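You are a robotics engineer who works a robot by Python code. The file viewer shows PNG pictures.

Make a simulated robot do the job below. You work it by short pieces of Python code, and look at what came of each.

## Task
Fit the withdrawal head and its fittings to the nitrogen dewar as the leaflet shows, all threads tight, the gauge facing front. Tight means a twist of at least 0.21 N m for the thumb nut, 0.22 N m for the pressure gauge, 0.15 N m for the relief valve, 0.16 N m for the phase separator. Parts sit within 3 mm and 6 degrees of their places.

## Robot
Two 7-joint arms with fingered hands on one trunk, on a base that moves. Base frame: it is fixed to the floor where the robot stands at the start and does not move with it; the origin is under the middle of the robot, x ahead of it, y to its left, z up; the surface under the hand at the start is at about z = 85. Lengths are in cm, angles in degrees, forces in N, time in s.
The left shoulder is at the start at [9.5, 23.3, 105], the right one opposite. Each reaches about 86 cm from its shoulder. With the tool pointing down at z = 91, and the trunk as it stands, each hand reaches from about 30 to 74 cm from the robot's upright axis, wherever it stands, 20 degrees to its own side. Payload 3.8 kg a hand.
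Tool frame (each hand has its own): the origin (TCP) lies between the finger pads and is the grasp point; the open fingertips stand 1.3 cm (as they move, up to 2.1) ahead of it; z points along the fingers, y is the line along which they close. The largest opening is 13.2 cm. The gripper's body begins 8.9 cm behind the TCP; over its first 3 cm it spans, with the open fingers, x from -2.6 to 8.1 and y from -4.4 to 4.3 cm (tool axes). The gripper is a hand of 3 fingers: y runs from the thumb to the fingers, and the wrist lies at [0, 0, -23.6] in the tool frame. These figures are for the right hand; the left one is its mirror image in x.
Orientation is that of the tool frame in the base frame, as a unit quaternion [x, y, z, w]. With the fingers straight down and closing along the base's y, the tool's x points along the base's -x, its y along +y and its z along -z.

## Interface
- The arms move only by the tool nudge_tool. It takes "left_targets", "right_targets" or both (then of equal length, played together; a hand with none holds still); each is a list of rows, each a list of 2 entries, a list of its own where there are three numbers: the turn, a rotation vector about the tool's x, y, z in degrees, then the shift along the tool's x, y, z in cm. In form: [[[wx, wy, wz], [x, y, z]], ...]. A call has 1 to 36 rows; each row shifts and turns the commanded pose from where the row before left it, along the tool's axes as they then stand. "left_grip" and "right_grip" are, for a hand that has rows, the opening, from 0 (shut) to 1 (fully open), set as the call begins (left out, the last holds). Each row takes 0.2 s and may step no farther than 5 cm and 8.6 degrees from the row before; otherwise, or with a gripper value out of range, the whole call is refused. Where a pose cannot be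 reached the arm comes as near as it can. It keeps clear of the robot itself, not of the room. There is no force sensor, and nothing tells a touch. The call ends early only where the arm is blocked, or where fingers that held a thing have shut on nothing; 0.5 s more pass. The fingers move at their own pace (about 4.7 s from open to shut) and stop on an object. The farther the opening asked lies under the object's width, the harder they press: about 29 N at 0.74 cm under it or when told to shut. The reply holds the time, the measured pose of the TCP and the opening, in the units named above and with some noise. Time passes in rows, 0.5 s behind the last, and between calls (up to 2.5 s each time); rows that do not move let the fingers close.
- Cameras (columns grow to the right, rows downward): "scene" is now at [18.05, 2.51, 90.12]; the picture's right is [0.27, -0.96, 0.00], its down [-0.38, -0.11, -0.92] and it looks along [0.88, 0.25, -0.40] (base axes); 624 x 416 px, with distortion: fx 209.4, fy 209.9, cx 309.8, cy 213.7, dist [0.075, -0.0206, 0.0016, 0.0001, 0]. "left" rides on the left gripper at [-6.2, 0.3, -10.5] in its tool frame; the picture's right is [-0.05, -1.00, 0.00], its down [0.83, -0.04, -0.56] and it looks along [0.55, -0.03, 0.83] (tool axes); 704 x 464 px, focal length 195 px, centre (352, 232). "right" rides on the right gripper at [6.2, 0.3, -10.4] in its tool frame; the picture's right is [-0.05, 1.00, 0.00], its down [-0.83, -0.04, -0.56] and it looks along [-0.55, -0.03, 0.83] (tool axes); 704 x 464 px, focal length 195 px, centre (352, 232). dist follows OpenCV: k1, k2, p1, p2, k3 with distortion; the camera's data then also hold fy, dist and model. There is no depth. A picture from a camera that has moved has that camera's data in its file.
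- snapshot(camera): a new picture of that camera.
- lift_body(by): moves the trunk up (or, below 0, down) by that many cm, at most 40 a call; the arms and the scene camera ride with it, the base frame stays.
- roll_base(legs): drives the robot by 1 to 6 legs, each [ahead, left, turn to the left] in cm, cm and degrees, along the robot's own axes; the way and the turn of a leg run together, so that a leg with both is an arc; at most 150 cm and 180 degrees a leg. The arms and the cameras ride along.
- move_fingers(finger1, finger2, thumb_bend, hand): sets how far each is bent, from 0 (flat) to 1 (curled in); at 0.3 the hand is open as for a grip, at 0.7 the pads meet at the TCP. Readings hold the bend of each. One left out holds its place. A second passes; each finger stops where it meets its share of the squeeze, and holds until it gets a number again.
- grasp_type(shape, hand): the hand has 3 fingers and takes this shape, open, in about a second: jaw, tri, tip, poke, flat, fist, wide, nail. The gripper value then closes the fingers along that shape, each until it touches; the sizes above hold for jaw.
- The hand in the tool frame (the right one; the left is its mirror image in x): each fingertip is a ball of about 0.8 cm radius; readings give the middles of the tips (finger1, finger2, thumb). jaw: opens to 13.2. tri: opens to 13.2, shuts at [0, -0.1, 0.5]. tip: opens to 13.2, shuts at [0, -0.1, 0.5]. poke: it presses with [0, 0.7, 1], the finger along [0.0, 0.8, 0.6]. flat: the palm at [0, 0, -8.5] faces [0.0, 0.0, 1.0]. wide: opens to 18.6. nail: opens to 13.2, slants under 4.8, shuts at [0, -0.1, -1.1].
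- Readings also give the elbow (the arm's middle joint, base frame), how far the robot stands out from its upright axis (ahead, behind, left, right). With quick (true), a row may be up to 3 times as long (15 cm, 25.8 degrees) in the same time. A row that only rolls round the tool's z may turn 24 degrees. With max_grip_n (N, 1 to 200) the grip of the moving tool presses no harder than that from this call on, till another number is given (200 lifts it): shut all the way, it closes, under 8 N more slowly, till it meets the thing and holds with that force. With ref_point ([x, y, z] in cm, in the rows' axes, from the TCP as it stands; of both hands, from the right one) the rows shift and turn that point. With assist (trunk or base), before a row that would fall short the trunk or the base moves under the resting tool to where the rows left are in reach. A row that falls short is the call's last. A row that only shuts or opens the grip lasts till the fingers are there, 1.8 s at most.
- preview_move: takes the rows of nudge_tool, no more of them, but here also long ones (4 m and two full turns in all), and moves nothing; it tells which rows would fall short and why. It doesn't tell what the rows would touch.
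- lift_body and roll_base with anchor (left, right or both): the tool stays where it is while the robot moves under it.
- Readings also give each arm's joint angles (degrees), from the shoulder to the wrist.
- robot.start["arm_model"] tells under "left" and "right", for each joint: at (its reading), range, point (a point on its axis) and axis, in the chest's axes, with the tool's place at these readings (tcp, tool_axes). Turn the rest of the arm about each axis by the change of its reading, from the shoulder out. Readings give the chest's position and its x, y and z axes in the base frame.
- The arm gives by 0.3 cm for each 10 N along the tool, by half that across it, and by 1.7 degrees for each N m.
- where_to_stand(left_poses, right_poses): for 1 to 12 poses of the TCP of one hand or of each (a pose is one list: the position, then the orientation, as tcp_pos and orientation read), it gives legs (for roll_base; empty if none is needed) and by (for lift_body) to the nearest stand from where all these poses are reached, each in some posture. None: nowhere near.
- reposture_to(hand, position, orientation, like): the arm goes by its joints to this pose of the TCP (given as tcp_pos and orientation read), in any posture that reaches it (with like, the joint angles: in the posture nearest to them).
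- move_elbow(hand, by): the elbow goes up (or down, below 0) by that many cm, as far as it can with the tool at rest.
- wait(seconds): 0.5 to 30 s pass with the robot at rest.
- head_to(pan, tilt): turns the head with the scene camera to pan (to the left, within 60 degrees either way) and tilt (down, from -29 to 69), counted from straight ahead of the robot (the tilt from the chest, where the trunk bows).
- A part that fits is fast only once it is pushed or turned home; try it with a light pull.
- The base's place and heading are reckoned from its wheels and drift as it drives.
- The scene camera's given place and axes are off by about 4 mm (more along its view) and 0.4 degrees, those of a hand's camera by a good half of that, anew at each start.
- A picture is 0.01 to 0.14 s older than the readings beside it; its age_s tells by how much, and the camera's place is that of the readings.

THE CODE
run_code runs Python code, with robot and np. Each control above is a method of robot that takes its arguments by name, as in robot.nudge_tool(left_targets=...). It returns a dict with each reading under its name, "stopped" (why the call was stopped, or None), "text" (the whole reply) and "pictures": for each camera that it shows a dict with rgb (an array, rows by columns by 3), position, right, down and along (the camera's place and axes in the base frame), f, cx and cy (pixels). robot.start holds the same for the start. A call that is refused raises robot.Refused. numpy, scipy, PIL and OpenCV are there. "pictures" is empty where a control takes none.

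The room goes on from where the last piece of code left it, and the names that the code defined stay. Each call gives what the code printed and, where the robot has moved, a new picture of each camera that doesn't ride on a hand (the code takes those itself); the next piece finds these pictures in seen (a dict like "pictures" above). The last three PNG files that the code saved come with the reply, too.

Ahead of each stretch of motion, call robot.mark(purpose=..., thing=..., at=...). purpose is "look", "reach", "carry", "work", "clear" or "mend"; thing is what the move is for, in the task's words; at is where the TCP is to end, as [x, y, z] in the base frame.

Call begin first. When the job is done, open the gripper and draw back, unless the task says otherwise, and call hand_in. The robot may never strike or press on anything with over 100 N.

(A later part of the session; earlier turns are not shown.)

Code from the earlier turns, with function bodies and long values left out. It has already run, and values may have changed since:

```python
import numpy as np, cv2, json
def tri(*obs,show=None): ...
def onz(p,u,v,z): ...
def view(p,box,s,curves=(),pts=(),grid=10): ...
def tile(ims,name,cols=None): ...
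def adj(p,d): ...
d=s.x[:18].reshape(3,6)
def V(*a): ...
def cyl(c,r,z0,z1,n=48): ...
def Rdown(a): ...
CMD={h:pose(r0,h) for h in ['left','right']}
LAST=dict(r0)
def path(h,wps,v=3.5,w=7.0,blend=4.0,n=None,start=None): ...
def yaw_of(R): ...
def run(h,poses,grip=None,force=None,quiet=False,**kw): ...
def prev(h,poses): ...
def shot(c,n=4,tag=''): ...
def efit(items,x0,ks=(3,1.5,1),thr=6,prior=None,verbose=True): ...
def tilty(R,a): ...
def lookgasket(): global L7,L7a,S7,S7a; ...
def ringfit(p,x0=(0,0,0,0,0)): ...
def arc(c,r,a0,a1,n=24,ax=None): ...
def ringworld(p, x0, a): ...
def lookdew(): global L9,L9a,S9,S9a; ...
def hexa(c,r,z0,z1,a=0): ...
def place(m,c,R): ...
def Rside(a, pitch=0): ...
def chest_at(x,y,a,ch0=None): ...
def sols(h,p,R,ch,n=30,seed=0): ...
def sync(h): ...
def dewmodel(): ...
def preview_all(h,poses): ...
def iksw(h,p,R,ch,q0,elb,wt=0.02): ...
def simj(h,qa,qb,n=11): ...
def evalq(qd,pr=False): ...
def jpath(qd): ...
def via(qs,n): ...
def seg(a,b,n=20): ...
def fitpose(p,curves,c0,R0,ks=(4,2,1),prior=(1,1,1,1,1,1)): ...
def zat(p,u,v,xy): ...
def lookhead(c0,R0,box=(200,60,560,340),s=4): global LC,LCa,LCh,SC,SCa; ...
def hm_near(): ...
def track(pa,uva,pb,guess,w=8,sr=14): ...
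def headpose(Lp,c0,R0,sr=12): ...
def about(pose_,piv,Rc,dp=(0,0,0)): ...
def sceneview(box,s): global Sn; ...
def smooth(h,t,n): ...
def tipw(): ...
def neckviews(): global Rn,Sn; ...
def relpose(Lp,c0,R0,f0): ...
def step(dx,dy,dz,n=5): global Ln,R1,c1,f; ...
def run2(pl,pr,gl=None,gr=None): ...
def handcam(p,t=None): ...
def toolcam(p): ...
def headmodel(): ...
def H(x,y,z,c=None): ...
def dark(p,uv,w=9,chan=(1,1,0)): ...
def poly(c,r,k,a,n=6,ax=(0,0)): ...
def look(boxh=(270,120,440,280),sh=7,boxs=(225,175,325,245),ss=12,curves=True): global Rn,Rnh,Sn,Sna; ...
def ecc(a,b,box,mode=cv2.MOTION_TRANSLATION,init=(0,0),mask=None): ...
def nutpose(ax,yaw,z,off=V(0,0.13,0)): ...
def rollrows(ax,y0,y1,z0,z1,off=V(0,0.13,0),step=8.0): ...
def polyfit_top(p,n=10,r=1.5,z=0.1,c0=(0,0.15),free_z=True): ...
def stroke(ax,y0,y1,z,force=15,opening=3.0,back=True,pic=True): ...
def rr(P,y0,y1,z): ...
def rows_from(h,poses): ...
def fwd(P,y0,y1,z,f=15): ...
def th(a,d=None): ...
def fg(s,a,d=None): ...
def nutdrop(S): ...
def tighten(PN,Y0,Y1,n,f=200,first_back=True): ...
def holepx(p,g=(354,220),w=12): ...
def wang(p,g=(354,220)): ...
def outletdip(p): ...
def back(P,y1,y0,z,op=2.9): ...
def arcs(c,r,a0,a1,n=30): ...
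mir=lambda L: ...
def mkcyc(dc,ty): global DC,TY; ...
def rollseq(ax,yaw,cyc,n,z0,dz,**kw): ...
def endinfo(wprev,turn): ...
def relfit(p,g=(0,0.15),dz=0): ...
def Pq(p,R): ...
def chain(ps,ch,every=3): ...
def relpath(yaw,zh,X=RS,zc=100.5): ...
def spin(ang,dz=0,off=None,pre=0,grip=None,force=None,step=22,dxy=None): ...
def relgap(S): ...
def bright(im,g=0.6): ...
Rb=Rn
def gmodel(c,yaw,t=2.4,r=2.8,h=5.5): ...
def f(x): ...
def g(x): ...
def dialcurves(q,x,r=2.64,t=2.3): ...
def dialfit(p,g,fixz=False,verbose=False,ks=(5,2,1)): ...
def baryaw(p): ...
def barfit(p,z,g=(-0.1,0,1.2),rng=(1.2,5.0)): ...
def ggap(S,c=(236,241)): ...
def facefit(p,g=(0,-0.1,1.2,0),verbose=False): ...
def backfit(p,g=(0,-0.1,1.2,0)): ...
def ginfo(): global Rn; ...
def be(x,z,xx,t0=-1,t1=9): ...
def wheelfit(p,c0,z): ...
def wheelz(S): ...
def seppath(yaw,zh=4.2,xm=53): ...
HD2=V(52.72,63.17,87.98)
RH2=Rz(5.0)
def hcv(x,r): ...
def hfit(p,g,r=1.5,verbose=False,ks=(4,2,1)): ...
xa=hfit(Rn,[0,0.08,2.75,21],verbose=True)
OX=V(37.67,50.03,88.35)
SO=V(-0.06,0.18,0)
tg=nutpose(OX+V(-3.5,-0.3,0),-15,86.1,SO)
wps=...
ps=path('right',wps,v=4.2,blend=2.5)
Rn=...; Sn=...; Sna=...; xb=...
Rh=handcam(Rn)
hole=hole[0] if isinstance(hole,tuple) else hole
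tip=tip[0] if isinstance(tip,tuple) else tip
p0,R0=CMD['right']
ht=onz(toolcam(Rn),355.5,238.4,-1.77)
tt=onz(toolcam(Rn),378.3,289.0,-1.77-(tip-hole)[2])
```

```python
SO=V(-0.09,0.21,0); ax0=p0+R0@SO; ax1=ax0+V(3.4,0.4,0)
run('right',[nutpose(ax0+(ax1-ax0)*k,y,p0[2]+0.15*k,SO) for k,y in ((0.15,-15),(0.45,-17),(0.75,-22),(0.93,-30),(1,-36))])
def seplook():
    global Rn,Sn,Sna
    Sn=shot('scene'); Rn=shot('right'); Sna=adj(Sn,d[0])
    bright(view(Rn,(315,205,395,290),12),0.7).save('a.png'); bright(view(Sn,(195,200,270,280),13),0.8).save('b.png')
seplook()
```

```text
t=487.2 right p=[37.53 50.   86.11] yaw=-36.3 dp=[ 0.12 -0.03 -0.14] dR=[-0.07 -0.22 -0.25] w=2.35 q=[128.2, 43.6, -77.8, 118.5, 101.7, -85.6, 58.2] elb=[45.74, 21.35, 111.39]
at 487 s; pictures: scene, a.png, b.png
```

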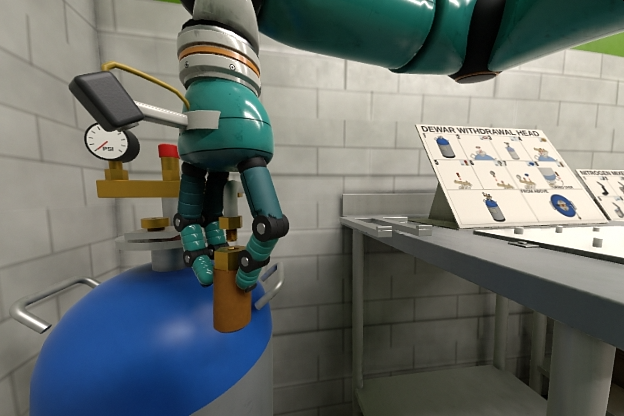

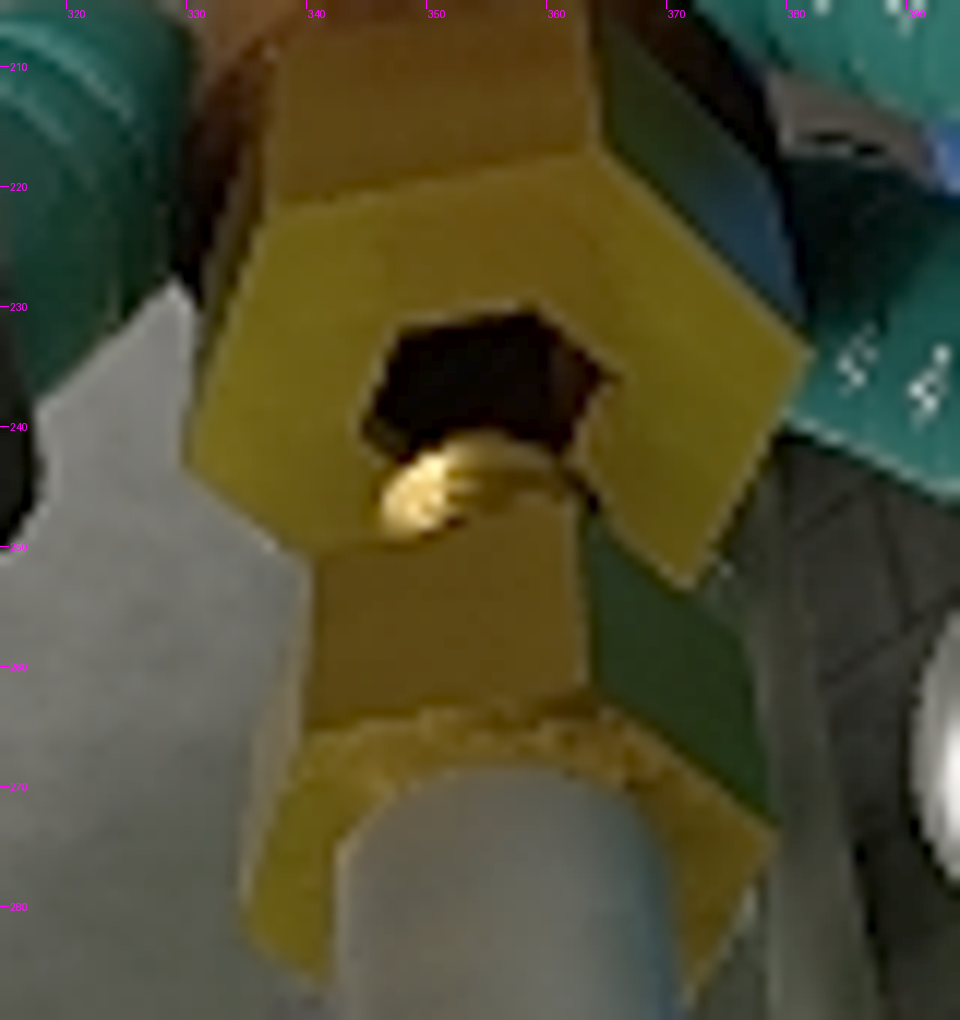

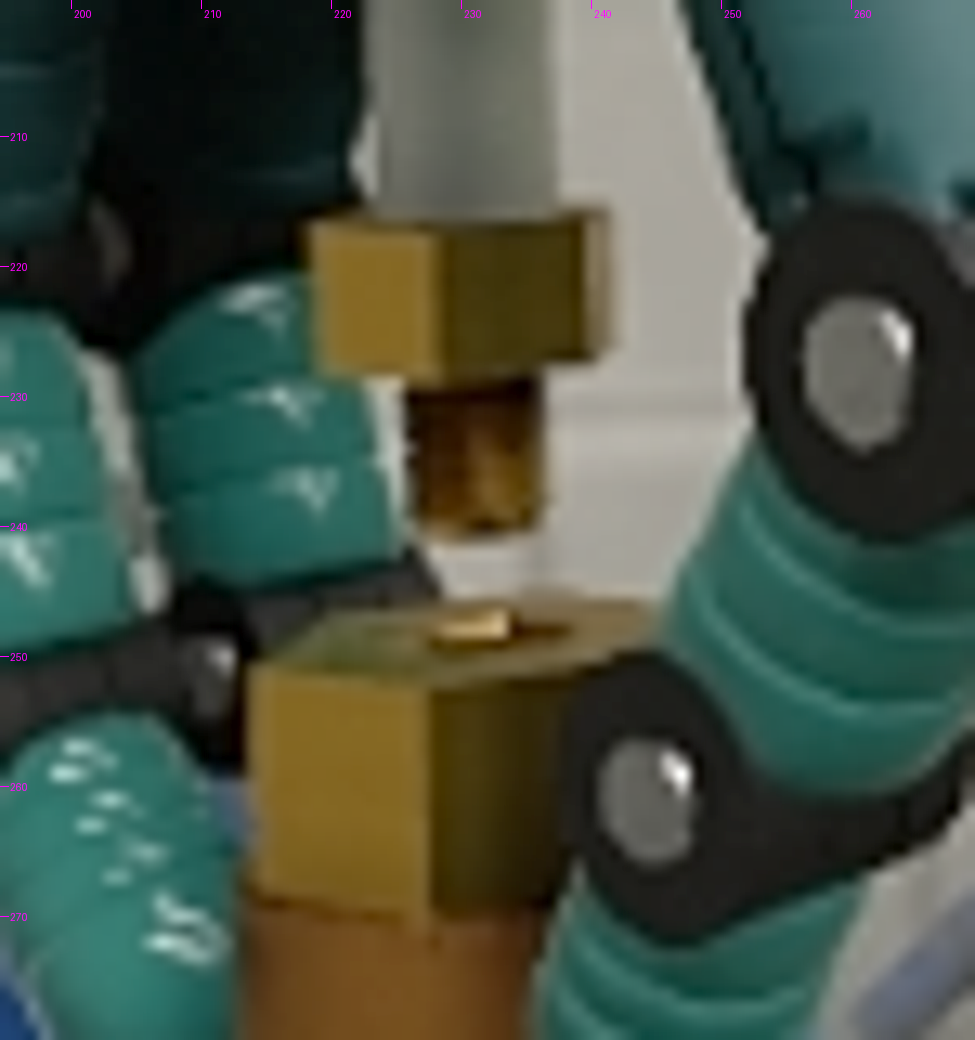

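```python
p0,R0=CMD['right']; p1=p0+R0@V(-0.05,-0.02,0); Sprev=Sn
run('right',[(p1+V(0,0,z),R0) for z in (0.3,0.7,1.05,1.35,1.6)])
seplook(); print(hfit(Rn,xb))
```

```text
t=488.4 right p=[37.57 49.95 87.72] yaw=-36.1 dp=[ 0.13 -0.04 -0.13] dR=[ 0.04 -0.25 -0.11] w=2.38 q=[129.5, 44.0, -76.4, 118.1, 103.5, -86.9, 57.8] elb=[45.39, 21.41, 112.13]
[-0.04  0.2  -1.78 21.55]
at 489 s; pictures: scene, a.png, b.png
```

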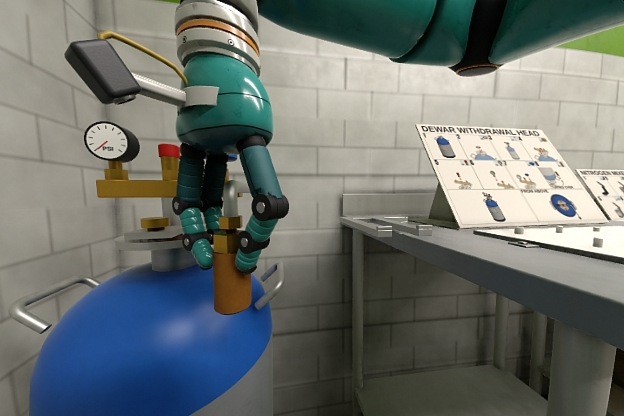

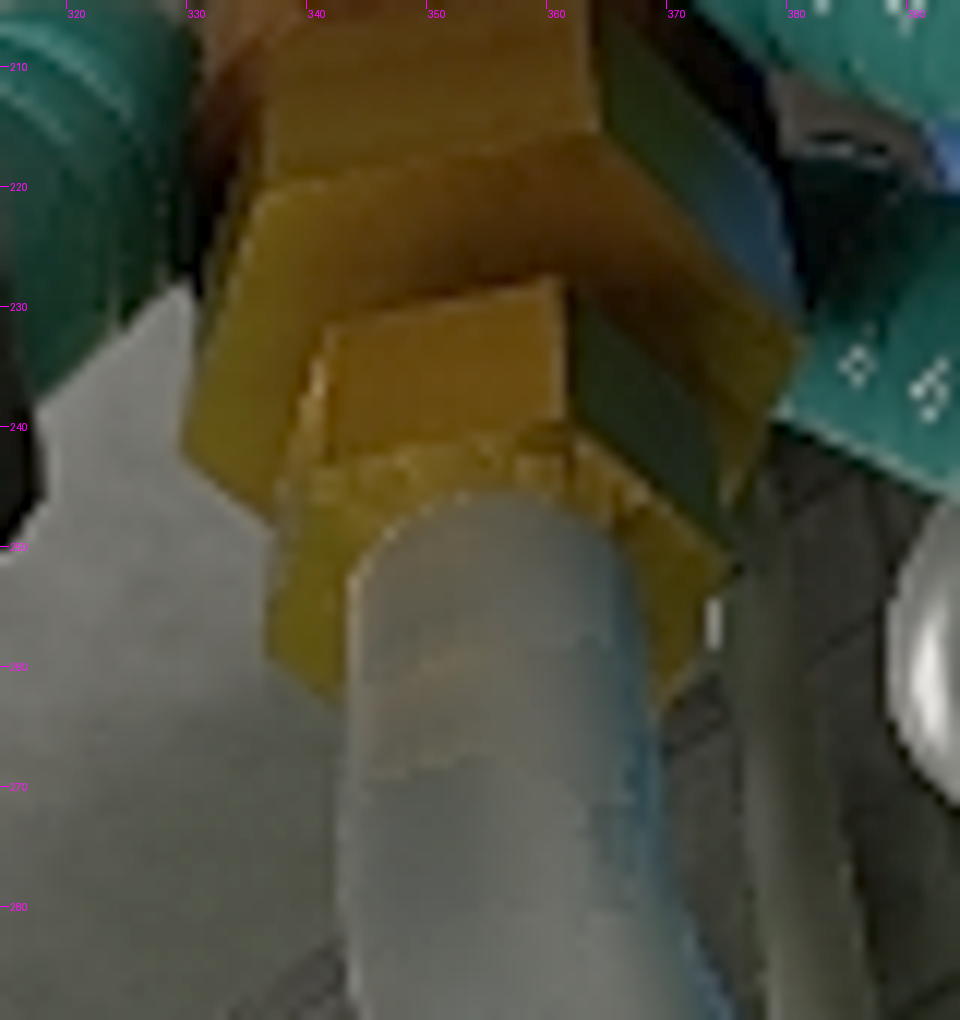

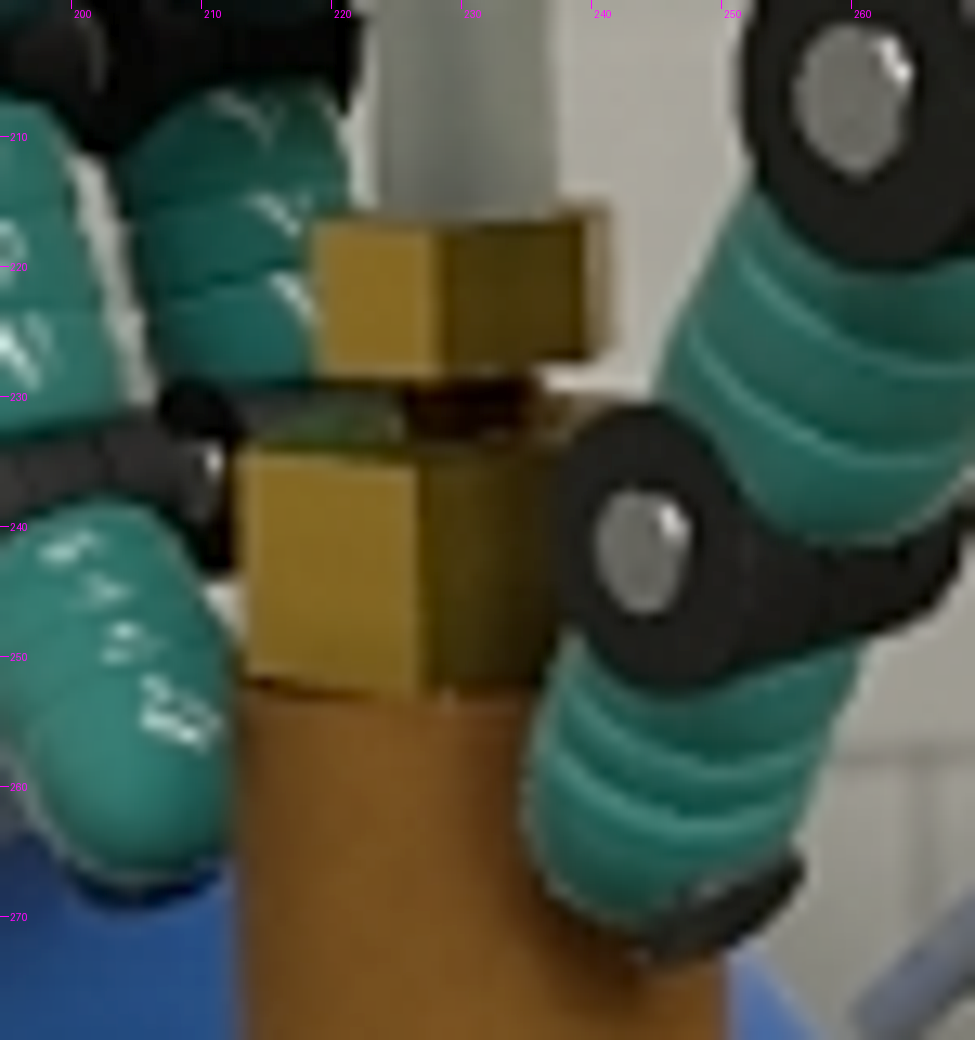

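```python
robot.mark(purpose='work',thing='phase separator',at=[37.6,49.9,88.2])
SO=V(-0.04,0.2,0); Ss0=Sn
p0,R0=CMD['right']; run('right',[(p0+V(0,0,0.15),R0)],quiet=True)
spin(-100,off=SO,step=21)
Ss1=shot('scene'); p=shot('right',2); print(hfit(p,[-0.04,0.2,-1.78,21.5]))
p0,R0=CMD['right']; run('right',[(p0+V(0,0,-0.2),R0),(p0+V(0,0,-0.42),R0)])
Ss2=shot('scene'); Rn=shot('right',2); print(hfit(Rn,[-0.04,0.2,-1.78,21.5]))
a=ecc(Ss1,Ss2,(96,140,180,200))[0]; print(a,ecc(Ss1,Ss2,(208,285,256,322))[0])
tile([view(p,(185,160,290,325),6) for p in (Ss1,Ss2)],'b.png',2); bright(view(Rn,(270,180,440,380),5),0.7).save('a.png')
```

```text
t=490.7 right p=[37.88 49.68 87.76] yaw=64.0 dp=[ 0.13 -0.32 -0.24] dR=[-0.04 -0.16  0.01] w=2.36 q=[124.1, 42.9, -70.1, 117.6, 101.2, -92.7, -42.1] elb=[46.34, 21.31, 109.68]
[-0.04  0.1  -1.69 23.18]
t=491.5 right p=[37.92 49.79 87.72] yaw=64.0 dp=[ 0.17 -0.21  0.14] dR=[ 0.22 -0.13  0.01] w=2.36 q=[123.8, 42.9, -70.1, 117.6, 100.8, -92.6, -42.0] elb=[46.32, 21.39, 109.33]
[-0.04  0.1  -1.75 22.  ]
[0.18 0.5 ] [-0.12  0.35]
at 491 s; pictures: scene, b.png, a.png
```

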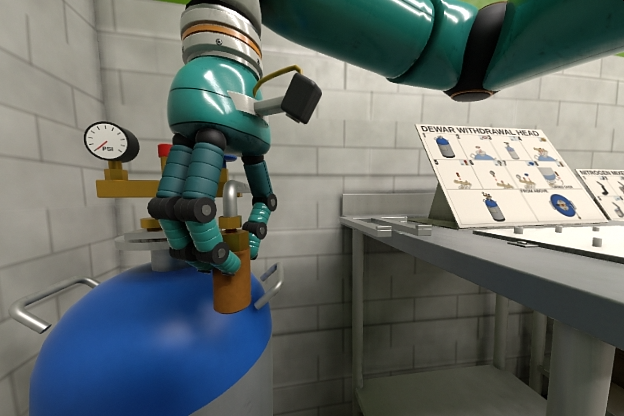

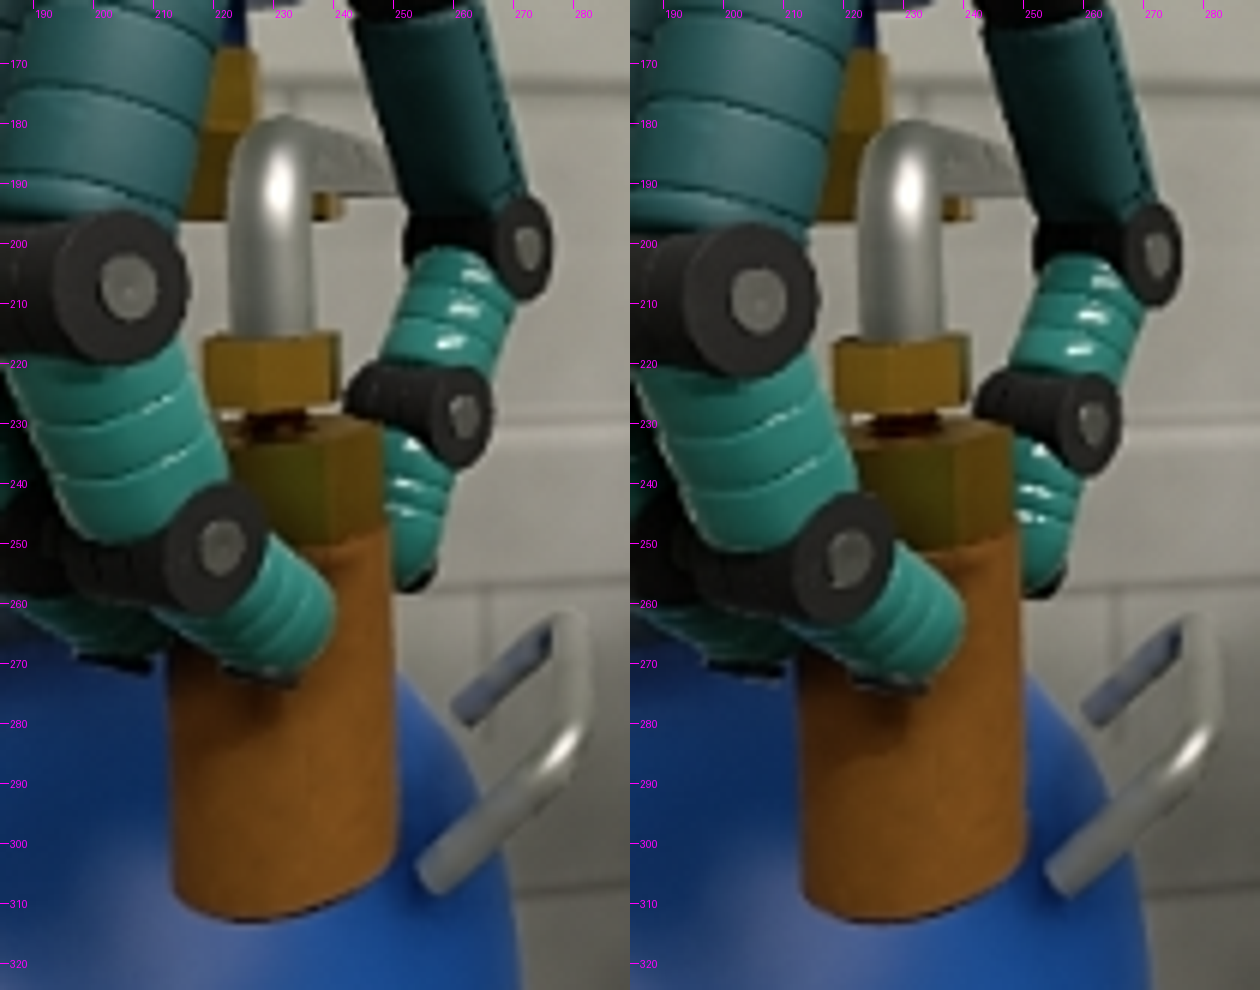

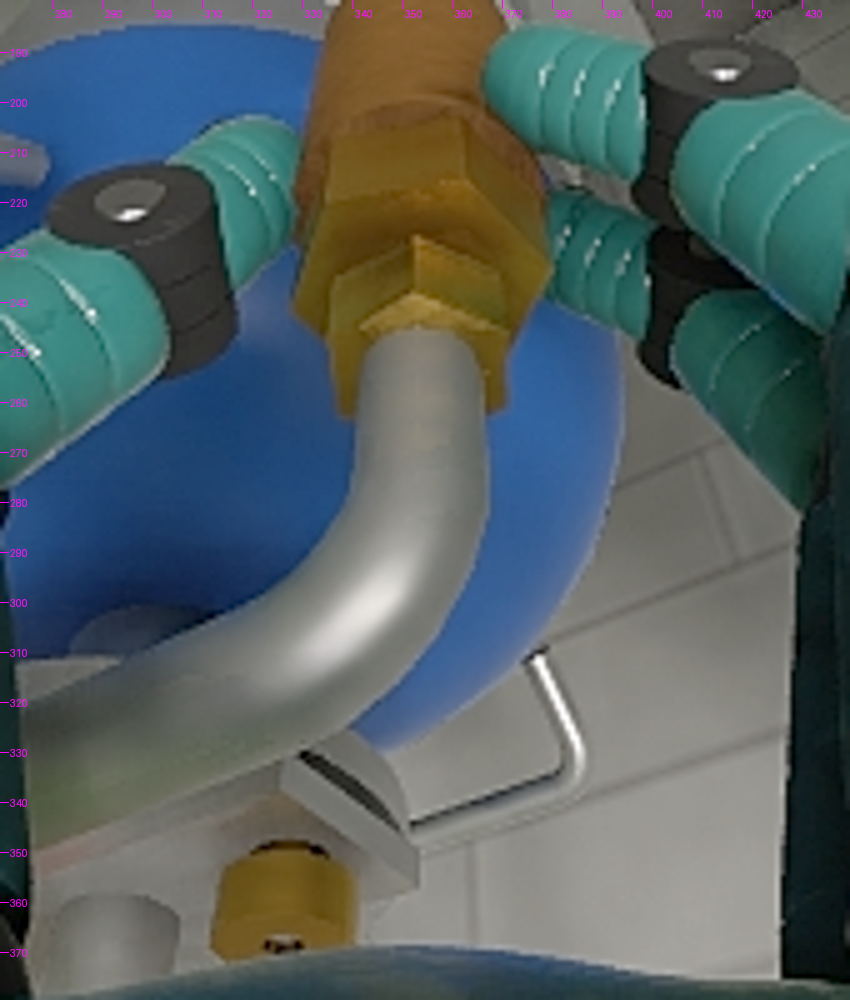

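```python
SO=V(-0.04,0.15,0); TOT=99.5; hxa=22.0; Sb=[]
def hfit2(p,a):
    best=None
    for da in (0,-8,8):
        x=hfit(p,[-0.04,0.15,-1.75,a+da]); 
        if best is None or abs(x[2]+1.75)+abs(x[3]-a)*0.02<abs(best[2]+1.75)+abs(best[3]-a)*0.02: best=x
    return best
def sepstroke(dzb,dzf,ang=102,backang=102,f=20):
    global TOT,hxa,Rb,Rn
    spin(backang,dz=dzb,off=SO,pre=2,grip=3.1,step=21)
    S=shot('scene',1); Rb=shot('right',1); x0=hfit2(Rb,(hxa-backang)%60); Sb.append(S)
    spin(-ang,dz=dzf,off=SO,pre=1,grip=0,force=f,step=21)
    shot('scene',1); Rn=shot('right',1); x1=hfit2(Rn,x0[3]); slip=x1[3]-x0[3]; TOT+=ang-slip; hxa=x1[3]
    rise=(ecc(Sb[0],S,(96,140,160,200))[0][1]*1.7-ecc(Sb[0],S,(208,285,256,322),init=(0,-0.4*(len(Sb)-1)))[0][1])/12.3
    print('   ',x0,x1,'slip %.1f total %.0f rise before %.3f'%(slip,TOT,rise)); return slip
s=sepstroke(-0.27,-0.05,backang=102)
for k in range(3):
    if abs(s)>6: break
    s=sepstroke(0.0,-0.04)
tile([bright(view(p,(310,190,400,280),6),0.7) for p in (Rb,Rn)],'a.png',2); tile([view(p,(205,205,260,260),10) for p in (Sb[0],Sb[-1])],'b.png',2)
```

```text
t=494.0 right p=[37.46 50.11 87.78] yaw=-38.3 dp=[-0.05  0.1  -0.07] dR=[-0.07 -0.22 -0.28] w=2.96 q=[130.2, 43.8, -76.9, 117.7, 104.0, -86.7, 59.8] elb=[45.63, 21.42, 112.56]
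t=496.2 right p=[37.78 49.61 87.83] yaw=64.2 dp=[ 0.03 -0.39 -0.07] dR=[-0.16  0.04  0.17] w=2.33 q=[122.8, 42.7, -69.1, 117.7, 100.6, -93.7, -42.0] elb=[46.42, 21.29, 109.31]
    [-0.16  0.13 -1.73 39.54] [-0.2   0.15 -1.7  40.71] slip 1.2 total 200 rise before 0.000
t=498.8 right p=[37.46 49.96 87.93] yaw=-38.3 dp=[-0.05 -0.05  0.03] dR=[-0.07 -0.22 -0.28] w=2.88 q=[129.4, 43.8, -76.1, 117.8, 103.7, -87.3, 59.8] elb=[45.78, 21.21, 112.4]
t=501.0 right p=[37.86 49.67 87.84] yaw=63.9 dp=[ 0.11 -0.33 -0.1 ] dR=[-0.33 -0.34 -0.09] w=2.29 q=[123.6, 42.5, -69.6, 117.4, 100.9, -93.6, -41.8] elb=[46.47, 21.05, 109.34]
    [-0.17  0.16 -1.58 58.29] [-0.12  0.14 -1.64 59.52] slip 1.2 total 301 rise before 0.047
t=503.7 right p=[37.63 50.05 88.02] yaw=-38.2 dp=[0.12 0.04 0.08] dR=[-0.25 -0.03 -0.17] w=3.17 q=[129.3, 43.7, -76.3, 117.5, 103.9, -87.2, 59.4] elb=[45.6, 21.04, 112.48]
t=506.1 right p=[37.88 49.81 87.95] yaw=64.2 dp=[ 0.13 -0.19 -0.03] dR=[-0.43 -0.4   0.17] w=2.44 q=[124.1, 42.5, -70.1, 117.3, 101.0, -93.3, -42.1] elb=[46.33, 21.57, 109.31]
    [-0.07  0.16 -1.67 16.26] [-0.04  0.09 -1.71 17.06] slip 0.8 total 402 rise before 0.090
t=508.6 right p=[37.54 49.98 87.87] yaw=-38.2 dp=[ 0.03 -0.03 -0.11] dR=[-0.07 -0.22 -0.17] w=2.94 q=[129.6, 44.0, -76.3, 117.8, 104.0, -87.1, 59.6] elb=[45.73, 21.02, 112.19]
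t=510.8 right p=[37.93 49.72 87.93] yaw=64.0 dp=[ 0.18 -0.28 -0.09] dR=[-0.49 -0.3   0.01] w=2.47 q=[123.3, 42.2, -69.4, 117.3, 100.6, -93.9, -41.8] elb=[46.51, 21.53, 109.27]
    [-0.07  0.22 -1.73 35.01] [-0.05  0.11 -1.71 35.87] slip 0.9 total 503 rise before 0.127
at 511 s; pictures: scene, a.png, b.png
```

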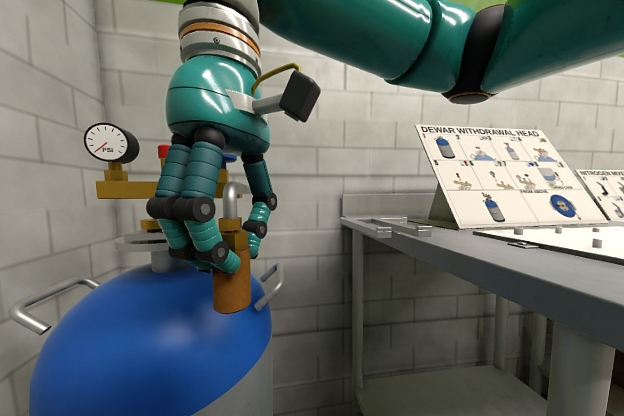

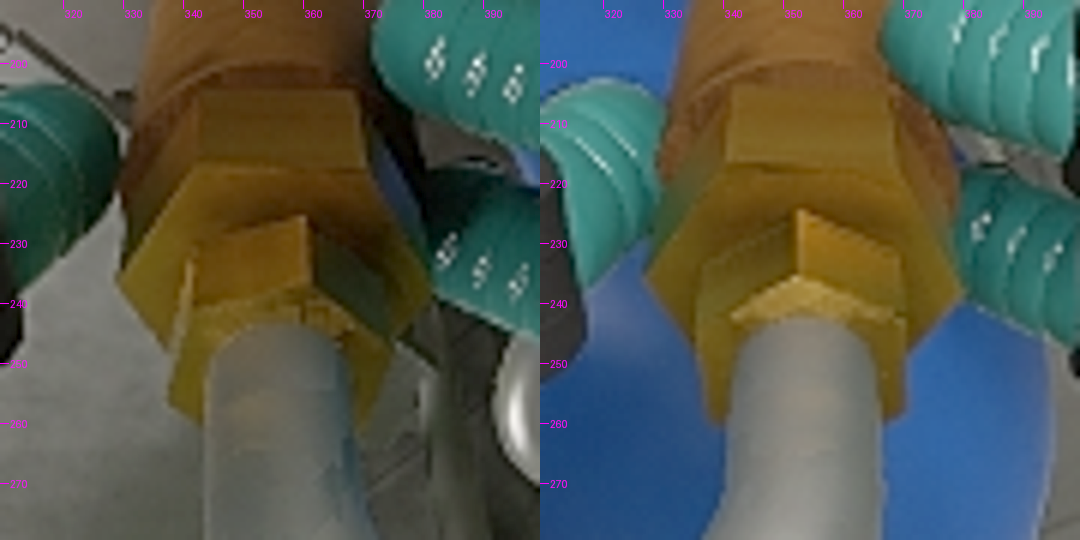

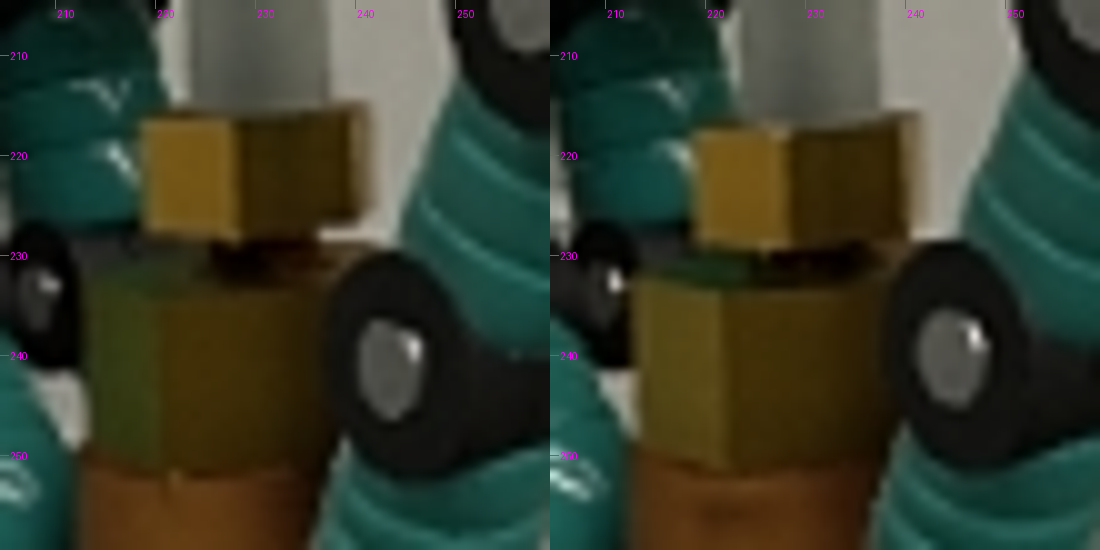

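```python
for k in range(5):
    if abs(s)>5: break
    s=sepstroke(0.0,-0.04)
tile([bright(view(p,(310,190,400,280),6),0.7) for p in (Rb,Rn)],'a.png',2); tile([view(p,(205,205,260,260),10) for p in (Sb[-1],shot('scene'))],'b.png',2); print(LAST['right_fingertips'])
```

```text
t=513.3 right p=[37.64 49.93 87.92] yaw=-38.2 dp=[ 0.13 -0.08 -0.1 ] dR=[ 0.03 -0.25 -0.17] w=2.84 q=[129.5, 43.8, -76.1, 117.7, 103.9, -87.3, 59.6] elb=[45.62, 21.52, 112.72]
t=515.5 right p=[38.01 49.74 87.99] yaw=64.3 dp=[ 0.26 -0.26 -0.07] dR=[-0.3  -0.6   0.27] w=2.38 q=[123.4, 42.3, -69.1, 117.4, 100.7, -94.2, -41.8] elb=[46.4, 21.12, 109.3]
    [-0.1   0.15 -1.68 53.29] [-0.09  0.11 -1.66 53.11] slip -0.2 total 606 rise before 0.151
t=517.9 right p=[37.46 50.05 87.96] yaw=-38.3 dp=[-0.05  0.04 -0.1 ] dR=[-0.07 -0.22 -0.28] w=3.03 q=[129.5, 43.9, -76.1, 117.8, 103.9, -87.3, 59.8] elb=[45.55, 21.24, 112.8]
t=520.2 right p=[37.96 49.7  88.02] yaw=64.2 dp=[ 0.21 -0.3  -0.08] dR=[-0.29 -0.18  0.17] w=2.44 q=[123.5, 42.5, -69.2, 117.3, 101.0, -93.8, -42.1] elb=[46.34, 21.14, 109.16]
    [-0.11  0.23 -1.72 10.72] [-0.08  0.12 -1.7  12.04] slip 1.3 total 706 rise before 0.183
t=522.7 right p=[37.39 50.02 87.95] yaw=-38.1 dp=[-0.12  0.01 -0.15] dR=[-0.11 -0.33 -0.07] w=2.99 q=[129.4, 43.7, -76.0, 117.7, 103.7, -87.4, 59.8] elb=[45.59, 21.37, 112.35]
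t=525.0 right p=[37.86 49.7  88.09] yaw=64.3 dp=[ 0.11 -0.3  -0.05] dR=[-0.29 -0.18  0.27] w=2.37 q=[123.9, 42.7, -69.4, 117.4, 101.2, -93.6, -42.0] elb=[46.41, 21.43, 109.55]
    [-0.15  0.16 -1.71 30.26] [-0.15  0.1  -1.68 30.83] slip 0.6 total 808 rise before 0.230
t=527.4 right p=[37.51 49.88 88.12] yaw=-38.5 dp=[-0.   -0.13 -0.02] dR=[-0.22 -0.29 -0.54] w=2.99 q=[129.2, 43.7, -75.7, 117.7, 103.7, -87.7, 60.0] elb=[45.57, 21.65, 112.2]
t=529.7 right p=[37.88 49.74 88.09] yaw=64.0 dp=[ 0.13 -0.26 -0.09] dR=[-0.39 -0.24  0.01] w=2.38 q=[123.5, 42.4, -69.0, 117.3, 101.0, -94.1, -41.7] elb=[46.4, 21.27, 109.59]
    [-0.1   0.2  -1.76 47.45] [-0.13  0.1  -1.71 50.02] slip 2.6 total 907 rise before 0.274
t=532.2 right p=[37.58 49.95 88.07] yaw=-38.2 dp=[ 0.07 -0.06 -0.11] dR=[-0.19 -0.54 -0.17] w=2.93 q=[130.5, 44.0, -76.6, 117.7, 104.4, -86.9, 59.6] elb=[45.69, 21.23, 112.63]
t=534.4 right p=[37.96 49.74 88.08] yaw=64.2 dp=[ 0.21 -0.26 -0.14] dR=[-0.39 -0.24  0.17] w=2.35 q=[123.3, 42.3, -69.0, 117.3, 100.9, -94.1, -41.9] elb=[46.33, 21.26, 109.42]
    [-0.11  0.18 -1.71  6.6 ] [-0.09  0.09 -1.71  6.74] slip 0.1 total 1009 rise before 0.291
[[1.31, 1.75, 0.52], [-1.11, 2.1, 0.57], [0.0, -2.01, 0.37]]
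at 534 s; pictures: scene, a.png, b.png
```

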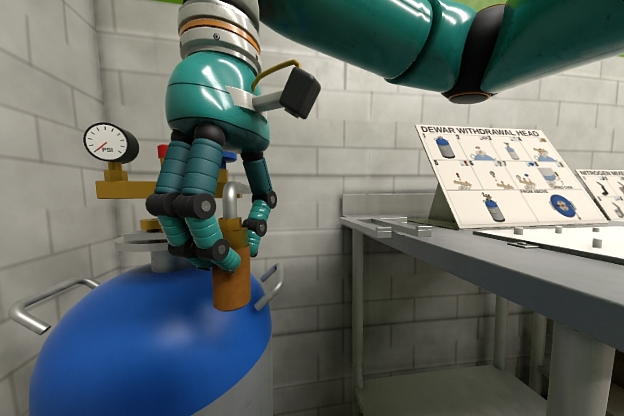

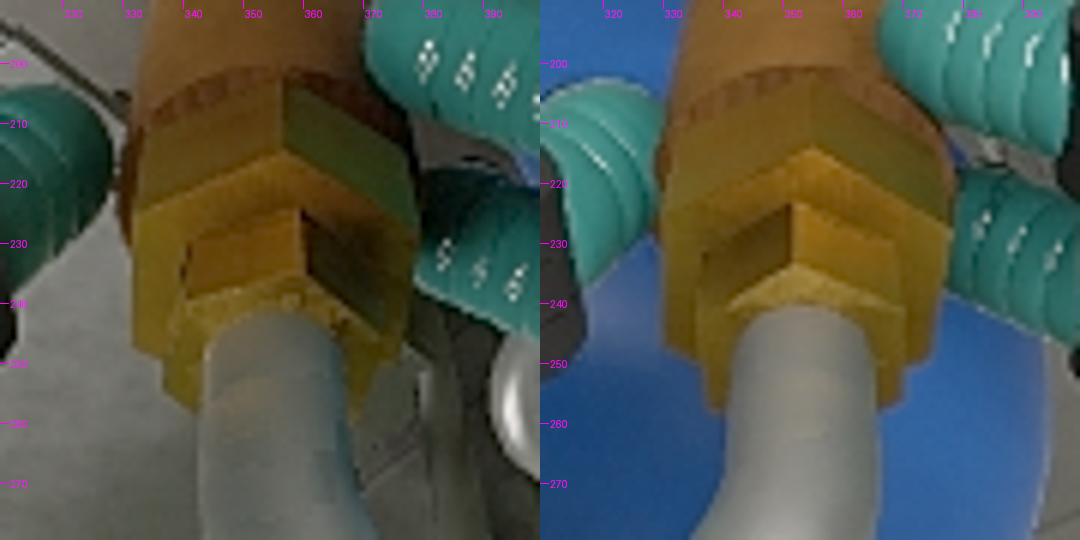

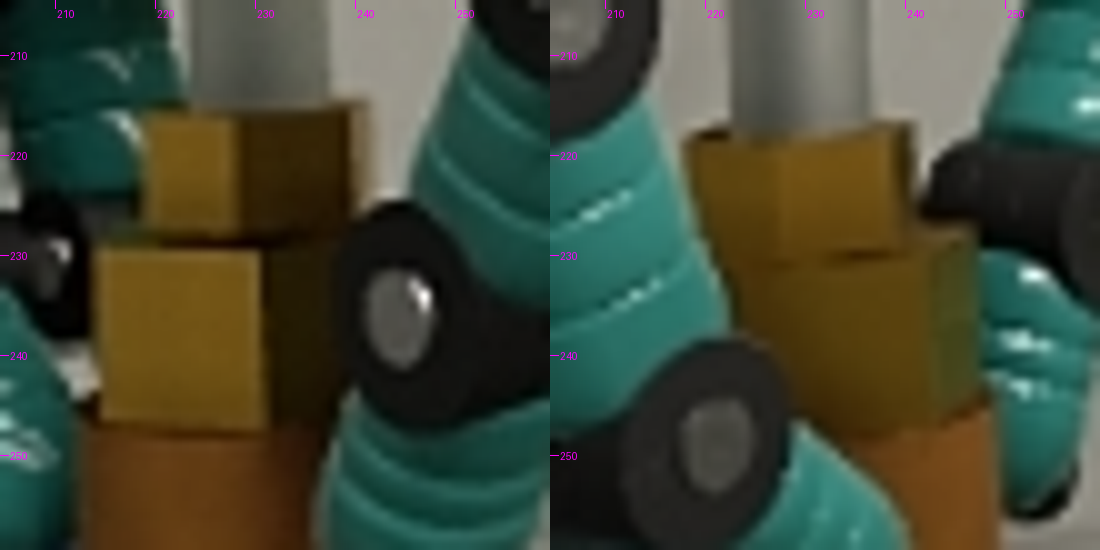

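```python
TOT=1015; s=sepstroke(0.0,-0.02,ang=66,f=200); print(LAST['right_fingertips'],yaw_of(handcam(Rn)['Rt'])-yaw_of(CMD['right'][1]))
Ra=Rn
def more(a):
    global Rn,hxa,TOT
    spin(-a,off=SO); shot('scene',1); Rn=shot('right',2); x1=hfit2(Rn,hxa+a/2); sl=x1[3]-hxa; TOT+=a-sl; hxa=x1[3]
    print('   ',x1,'slip %.1f of %d total %.0f'%(sl,a,TOT),LAST['right_fingertips'],'defl %.2f'%(yaw_of(handcam(Rn)['Rt'])-yaw_of(CMD['right'][1]))); return sl
if s<12: sl=more(12)
tile([bright(view(p,(310,190,400,280),5),0.7) for p in (Rb,Ra,Rn)],'a.png',3); view(shot('scene'),(195,195,270,270),12).save('b.png')
```

```text
t=537.0 right p=[37.54 50.05 88.08] yaw=-38.2 dp=[ 0.03  0.04 -0.14] dR=[-0.07 -0.22 -0.17] w=2.94 q=[129.2, 43.8, -75.6, 117.7, 103.8, -87.7, 59.7] elb=[45.94, 21.24, 112.46]
t=539.1 right p=[37.62 49.72 88.18] yaw=27.5 dp=[-0.05 -0.23 -0.06] dR=[-0.31 -0.19 -0.46] w=2.39 q=[125.3, 43.0, -71.0, 117.6, 102.1, -92.1, -5.4] elb=[46.21, 21.35, 110.41]
    [-0.12  0.21 -1.72 24.06] [-0.17  0.13 -1.71 28.44] slip 4.4 total 1077 rise before 0.335
[[1.2, 1.62, 0.48], [-1.17, 1.96, 0.54], [0.03, -2.0, 0.24]] -0.4127498526172104
t=539.9 right p=[37.73 49.86 88.17] yaw=38.9 dp=[ 0.03 -0.1  -0.07] dR=[-0.43 -0.16 -1.1 ] w=2.4 q=[124.4, 42.7, -70.0, 117.4, 101.6, -93.0, -16.7] elb=[46.46, 21.25, 109.94]
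    [-0.14  0.1  -1.73 36.99] slip 8.5 of 12 total 1080 [[1.22, 1.66, 0.48], [-1.17, 1.96, 0.54], [0.03, -2.0, 0.24]] defl -0.98
at 540 s; pictures: scene, a.png, b.png
```

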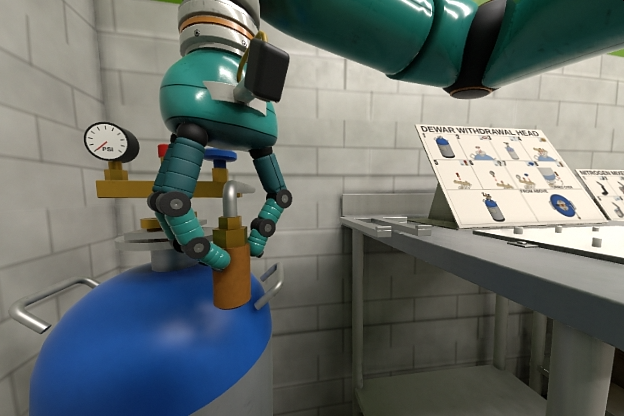

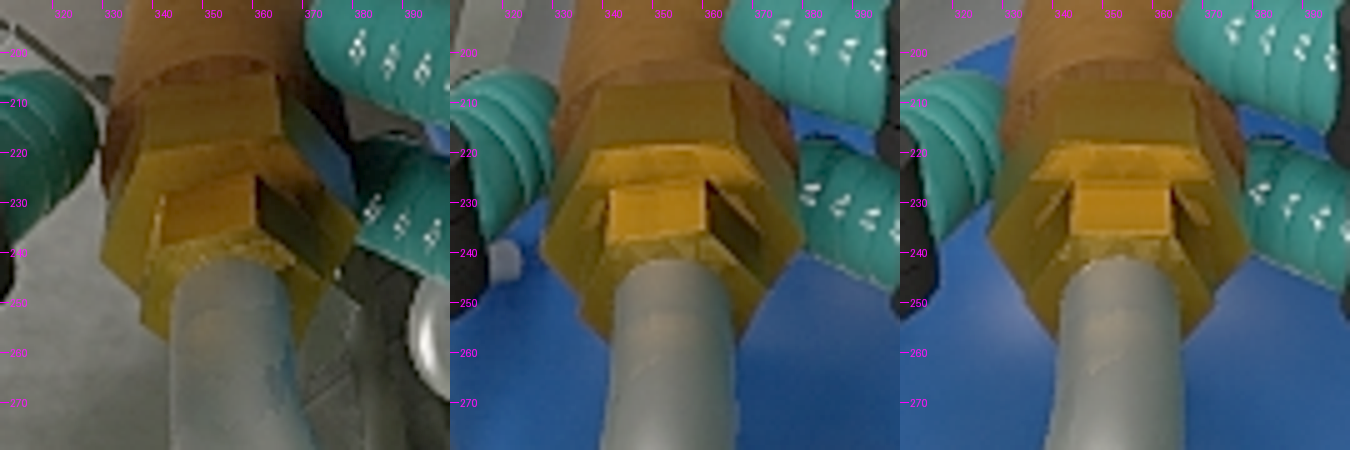

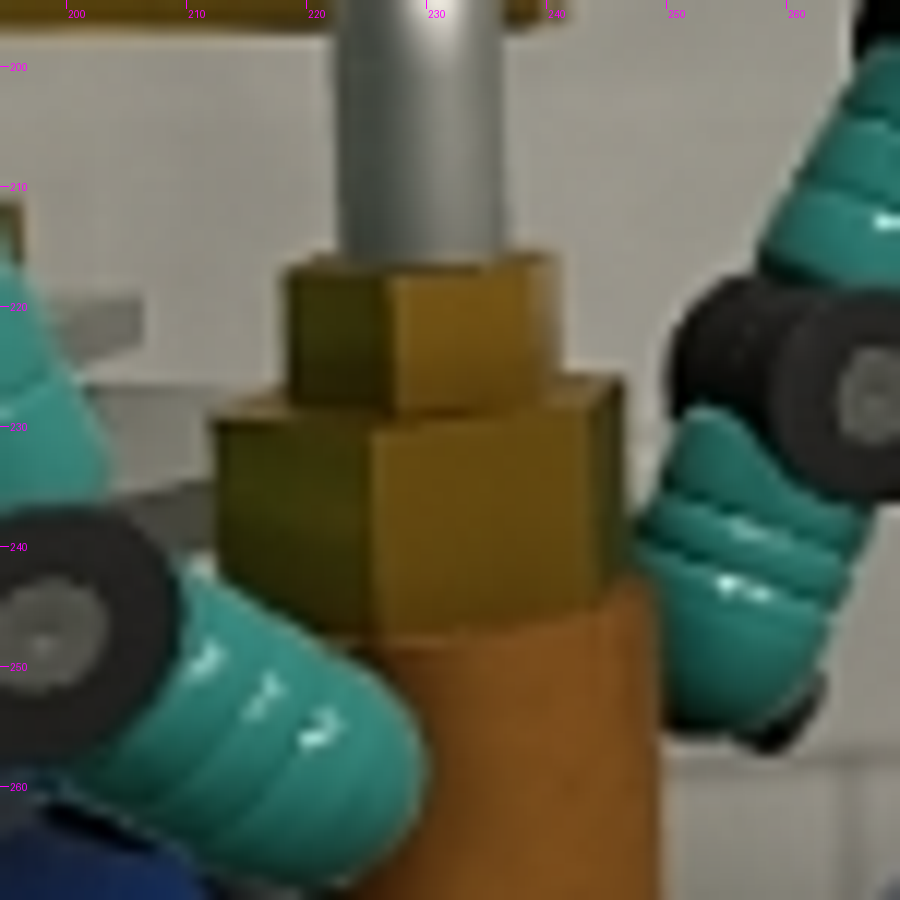

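```python
robot.mark(purpose='clear',thing='phase separator',at=[40,30,95])
p0,R0=CMD['right']
ps=[CMD['right']]+path('right',[(p0+V(-2.5,-0.9,0),Rdown(24)),(V(32.3,47.5,88.3),Rdown(8)),(V(33,39,89.5),Rdown(-5)),(V(40,29,95),Rdown(-30))],v=3.0,blend=2)
if prev('right',ps):
    run('right',ps,grip=5.0)
    Sn=shot('scene',6); Rn=shot('right'); view(Sn,(70,105,290,325),5).save('a.png'); view(Rn,(0,0,704,464),2,grid=50).save('b.png')
```

```text
every row is in reach
t=544.7 right p=[39.96 28.97 94.89] yaw=-30.0 dp=[-0.04 -0.03 -0.11] dR=[-0.28 -0.16 -0.02] w=5.1 q=[124.6, 86.3, -63.6, 133.1, 117.4, -96.6, 27.5] elb=[36.24, -0.19, 113.99]
at 545 s; pictures: scene, a.png, b.png
```

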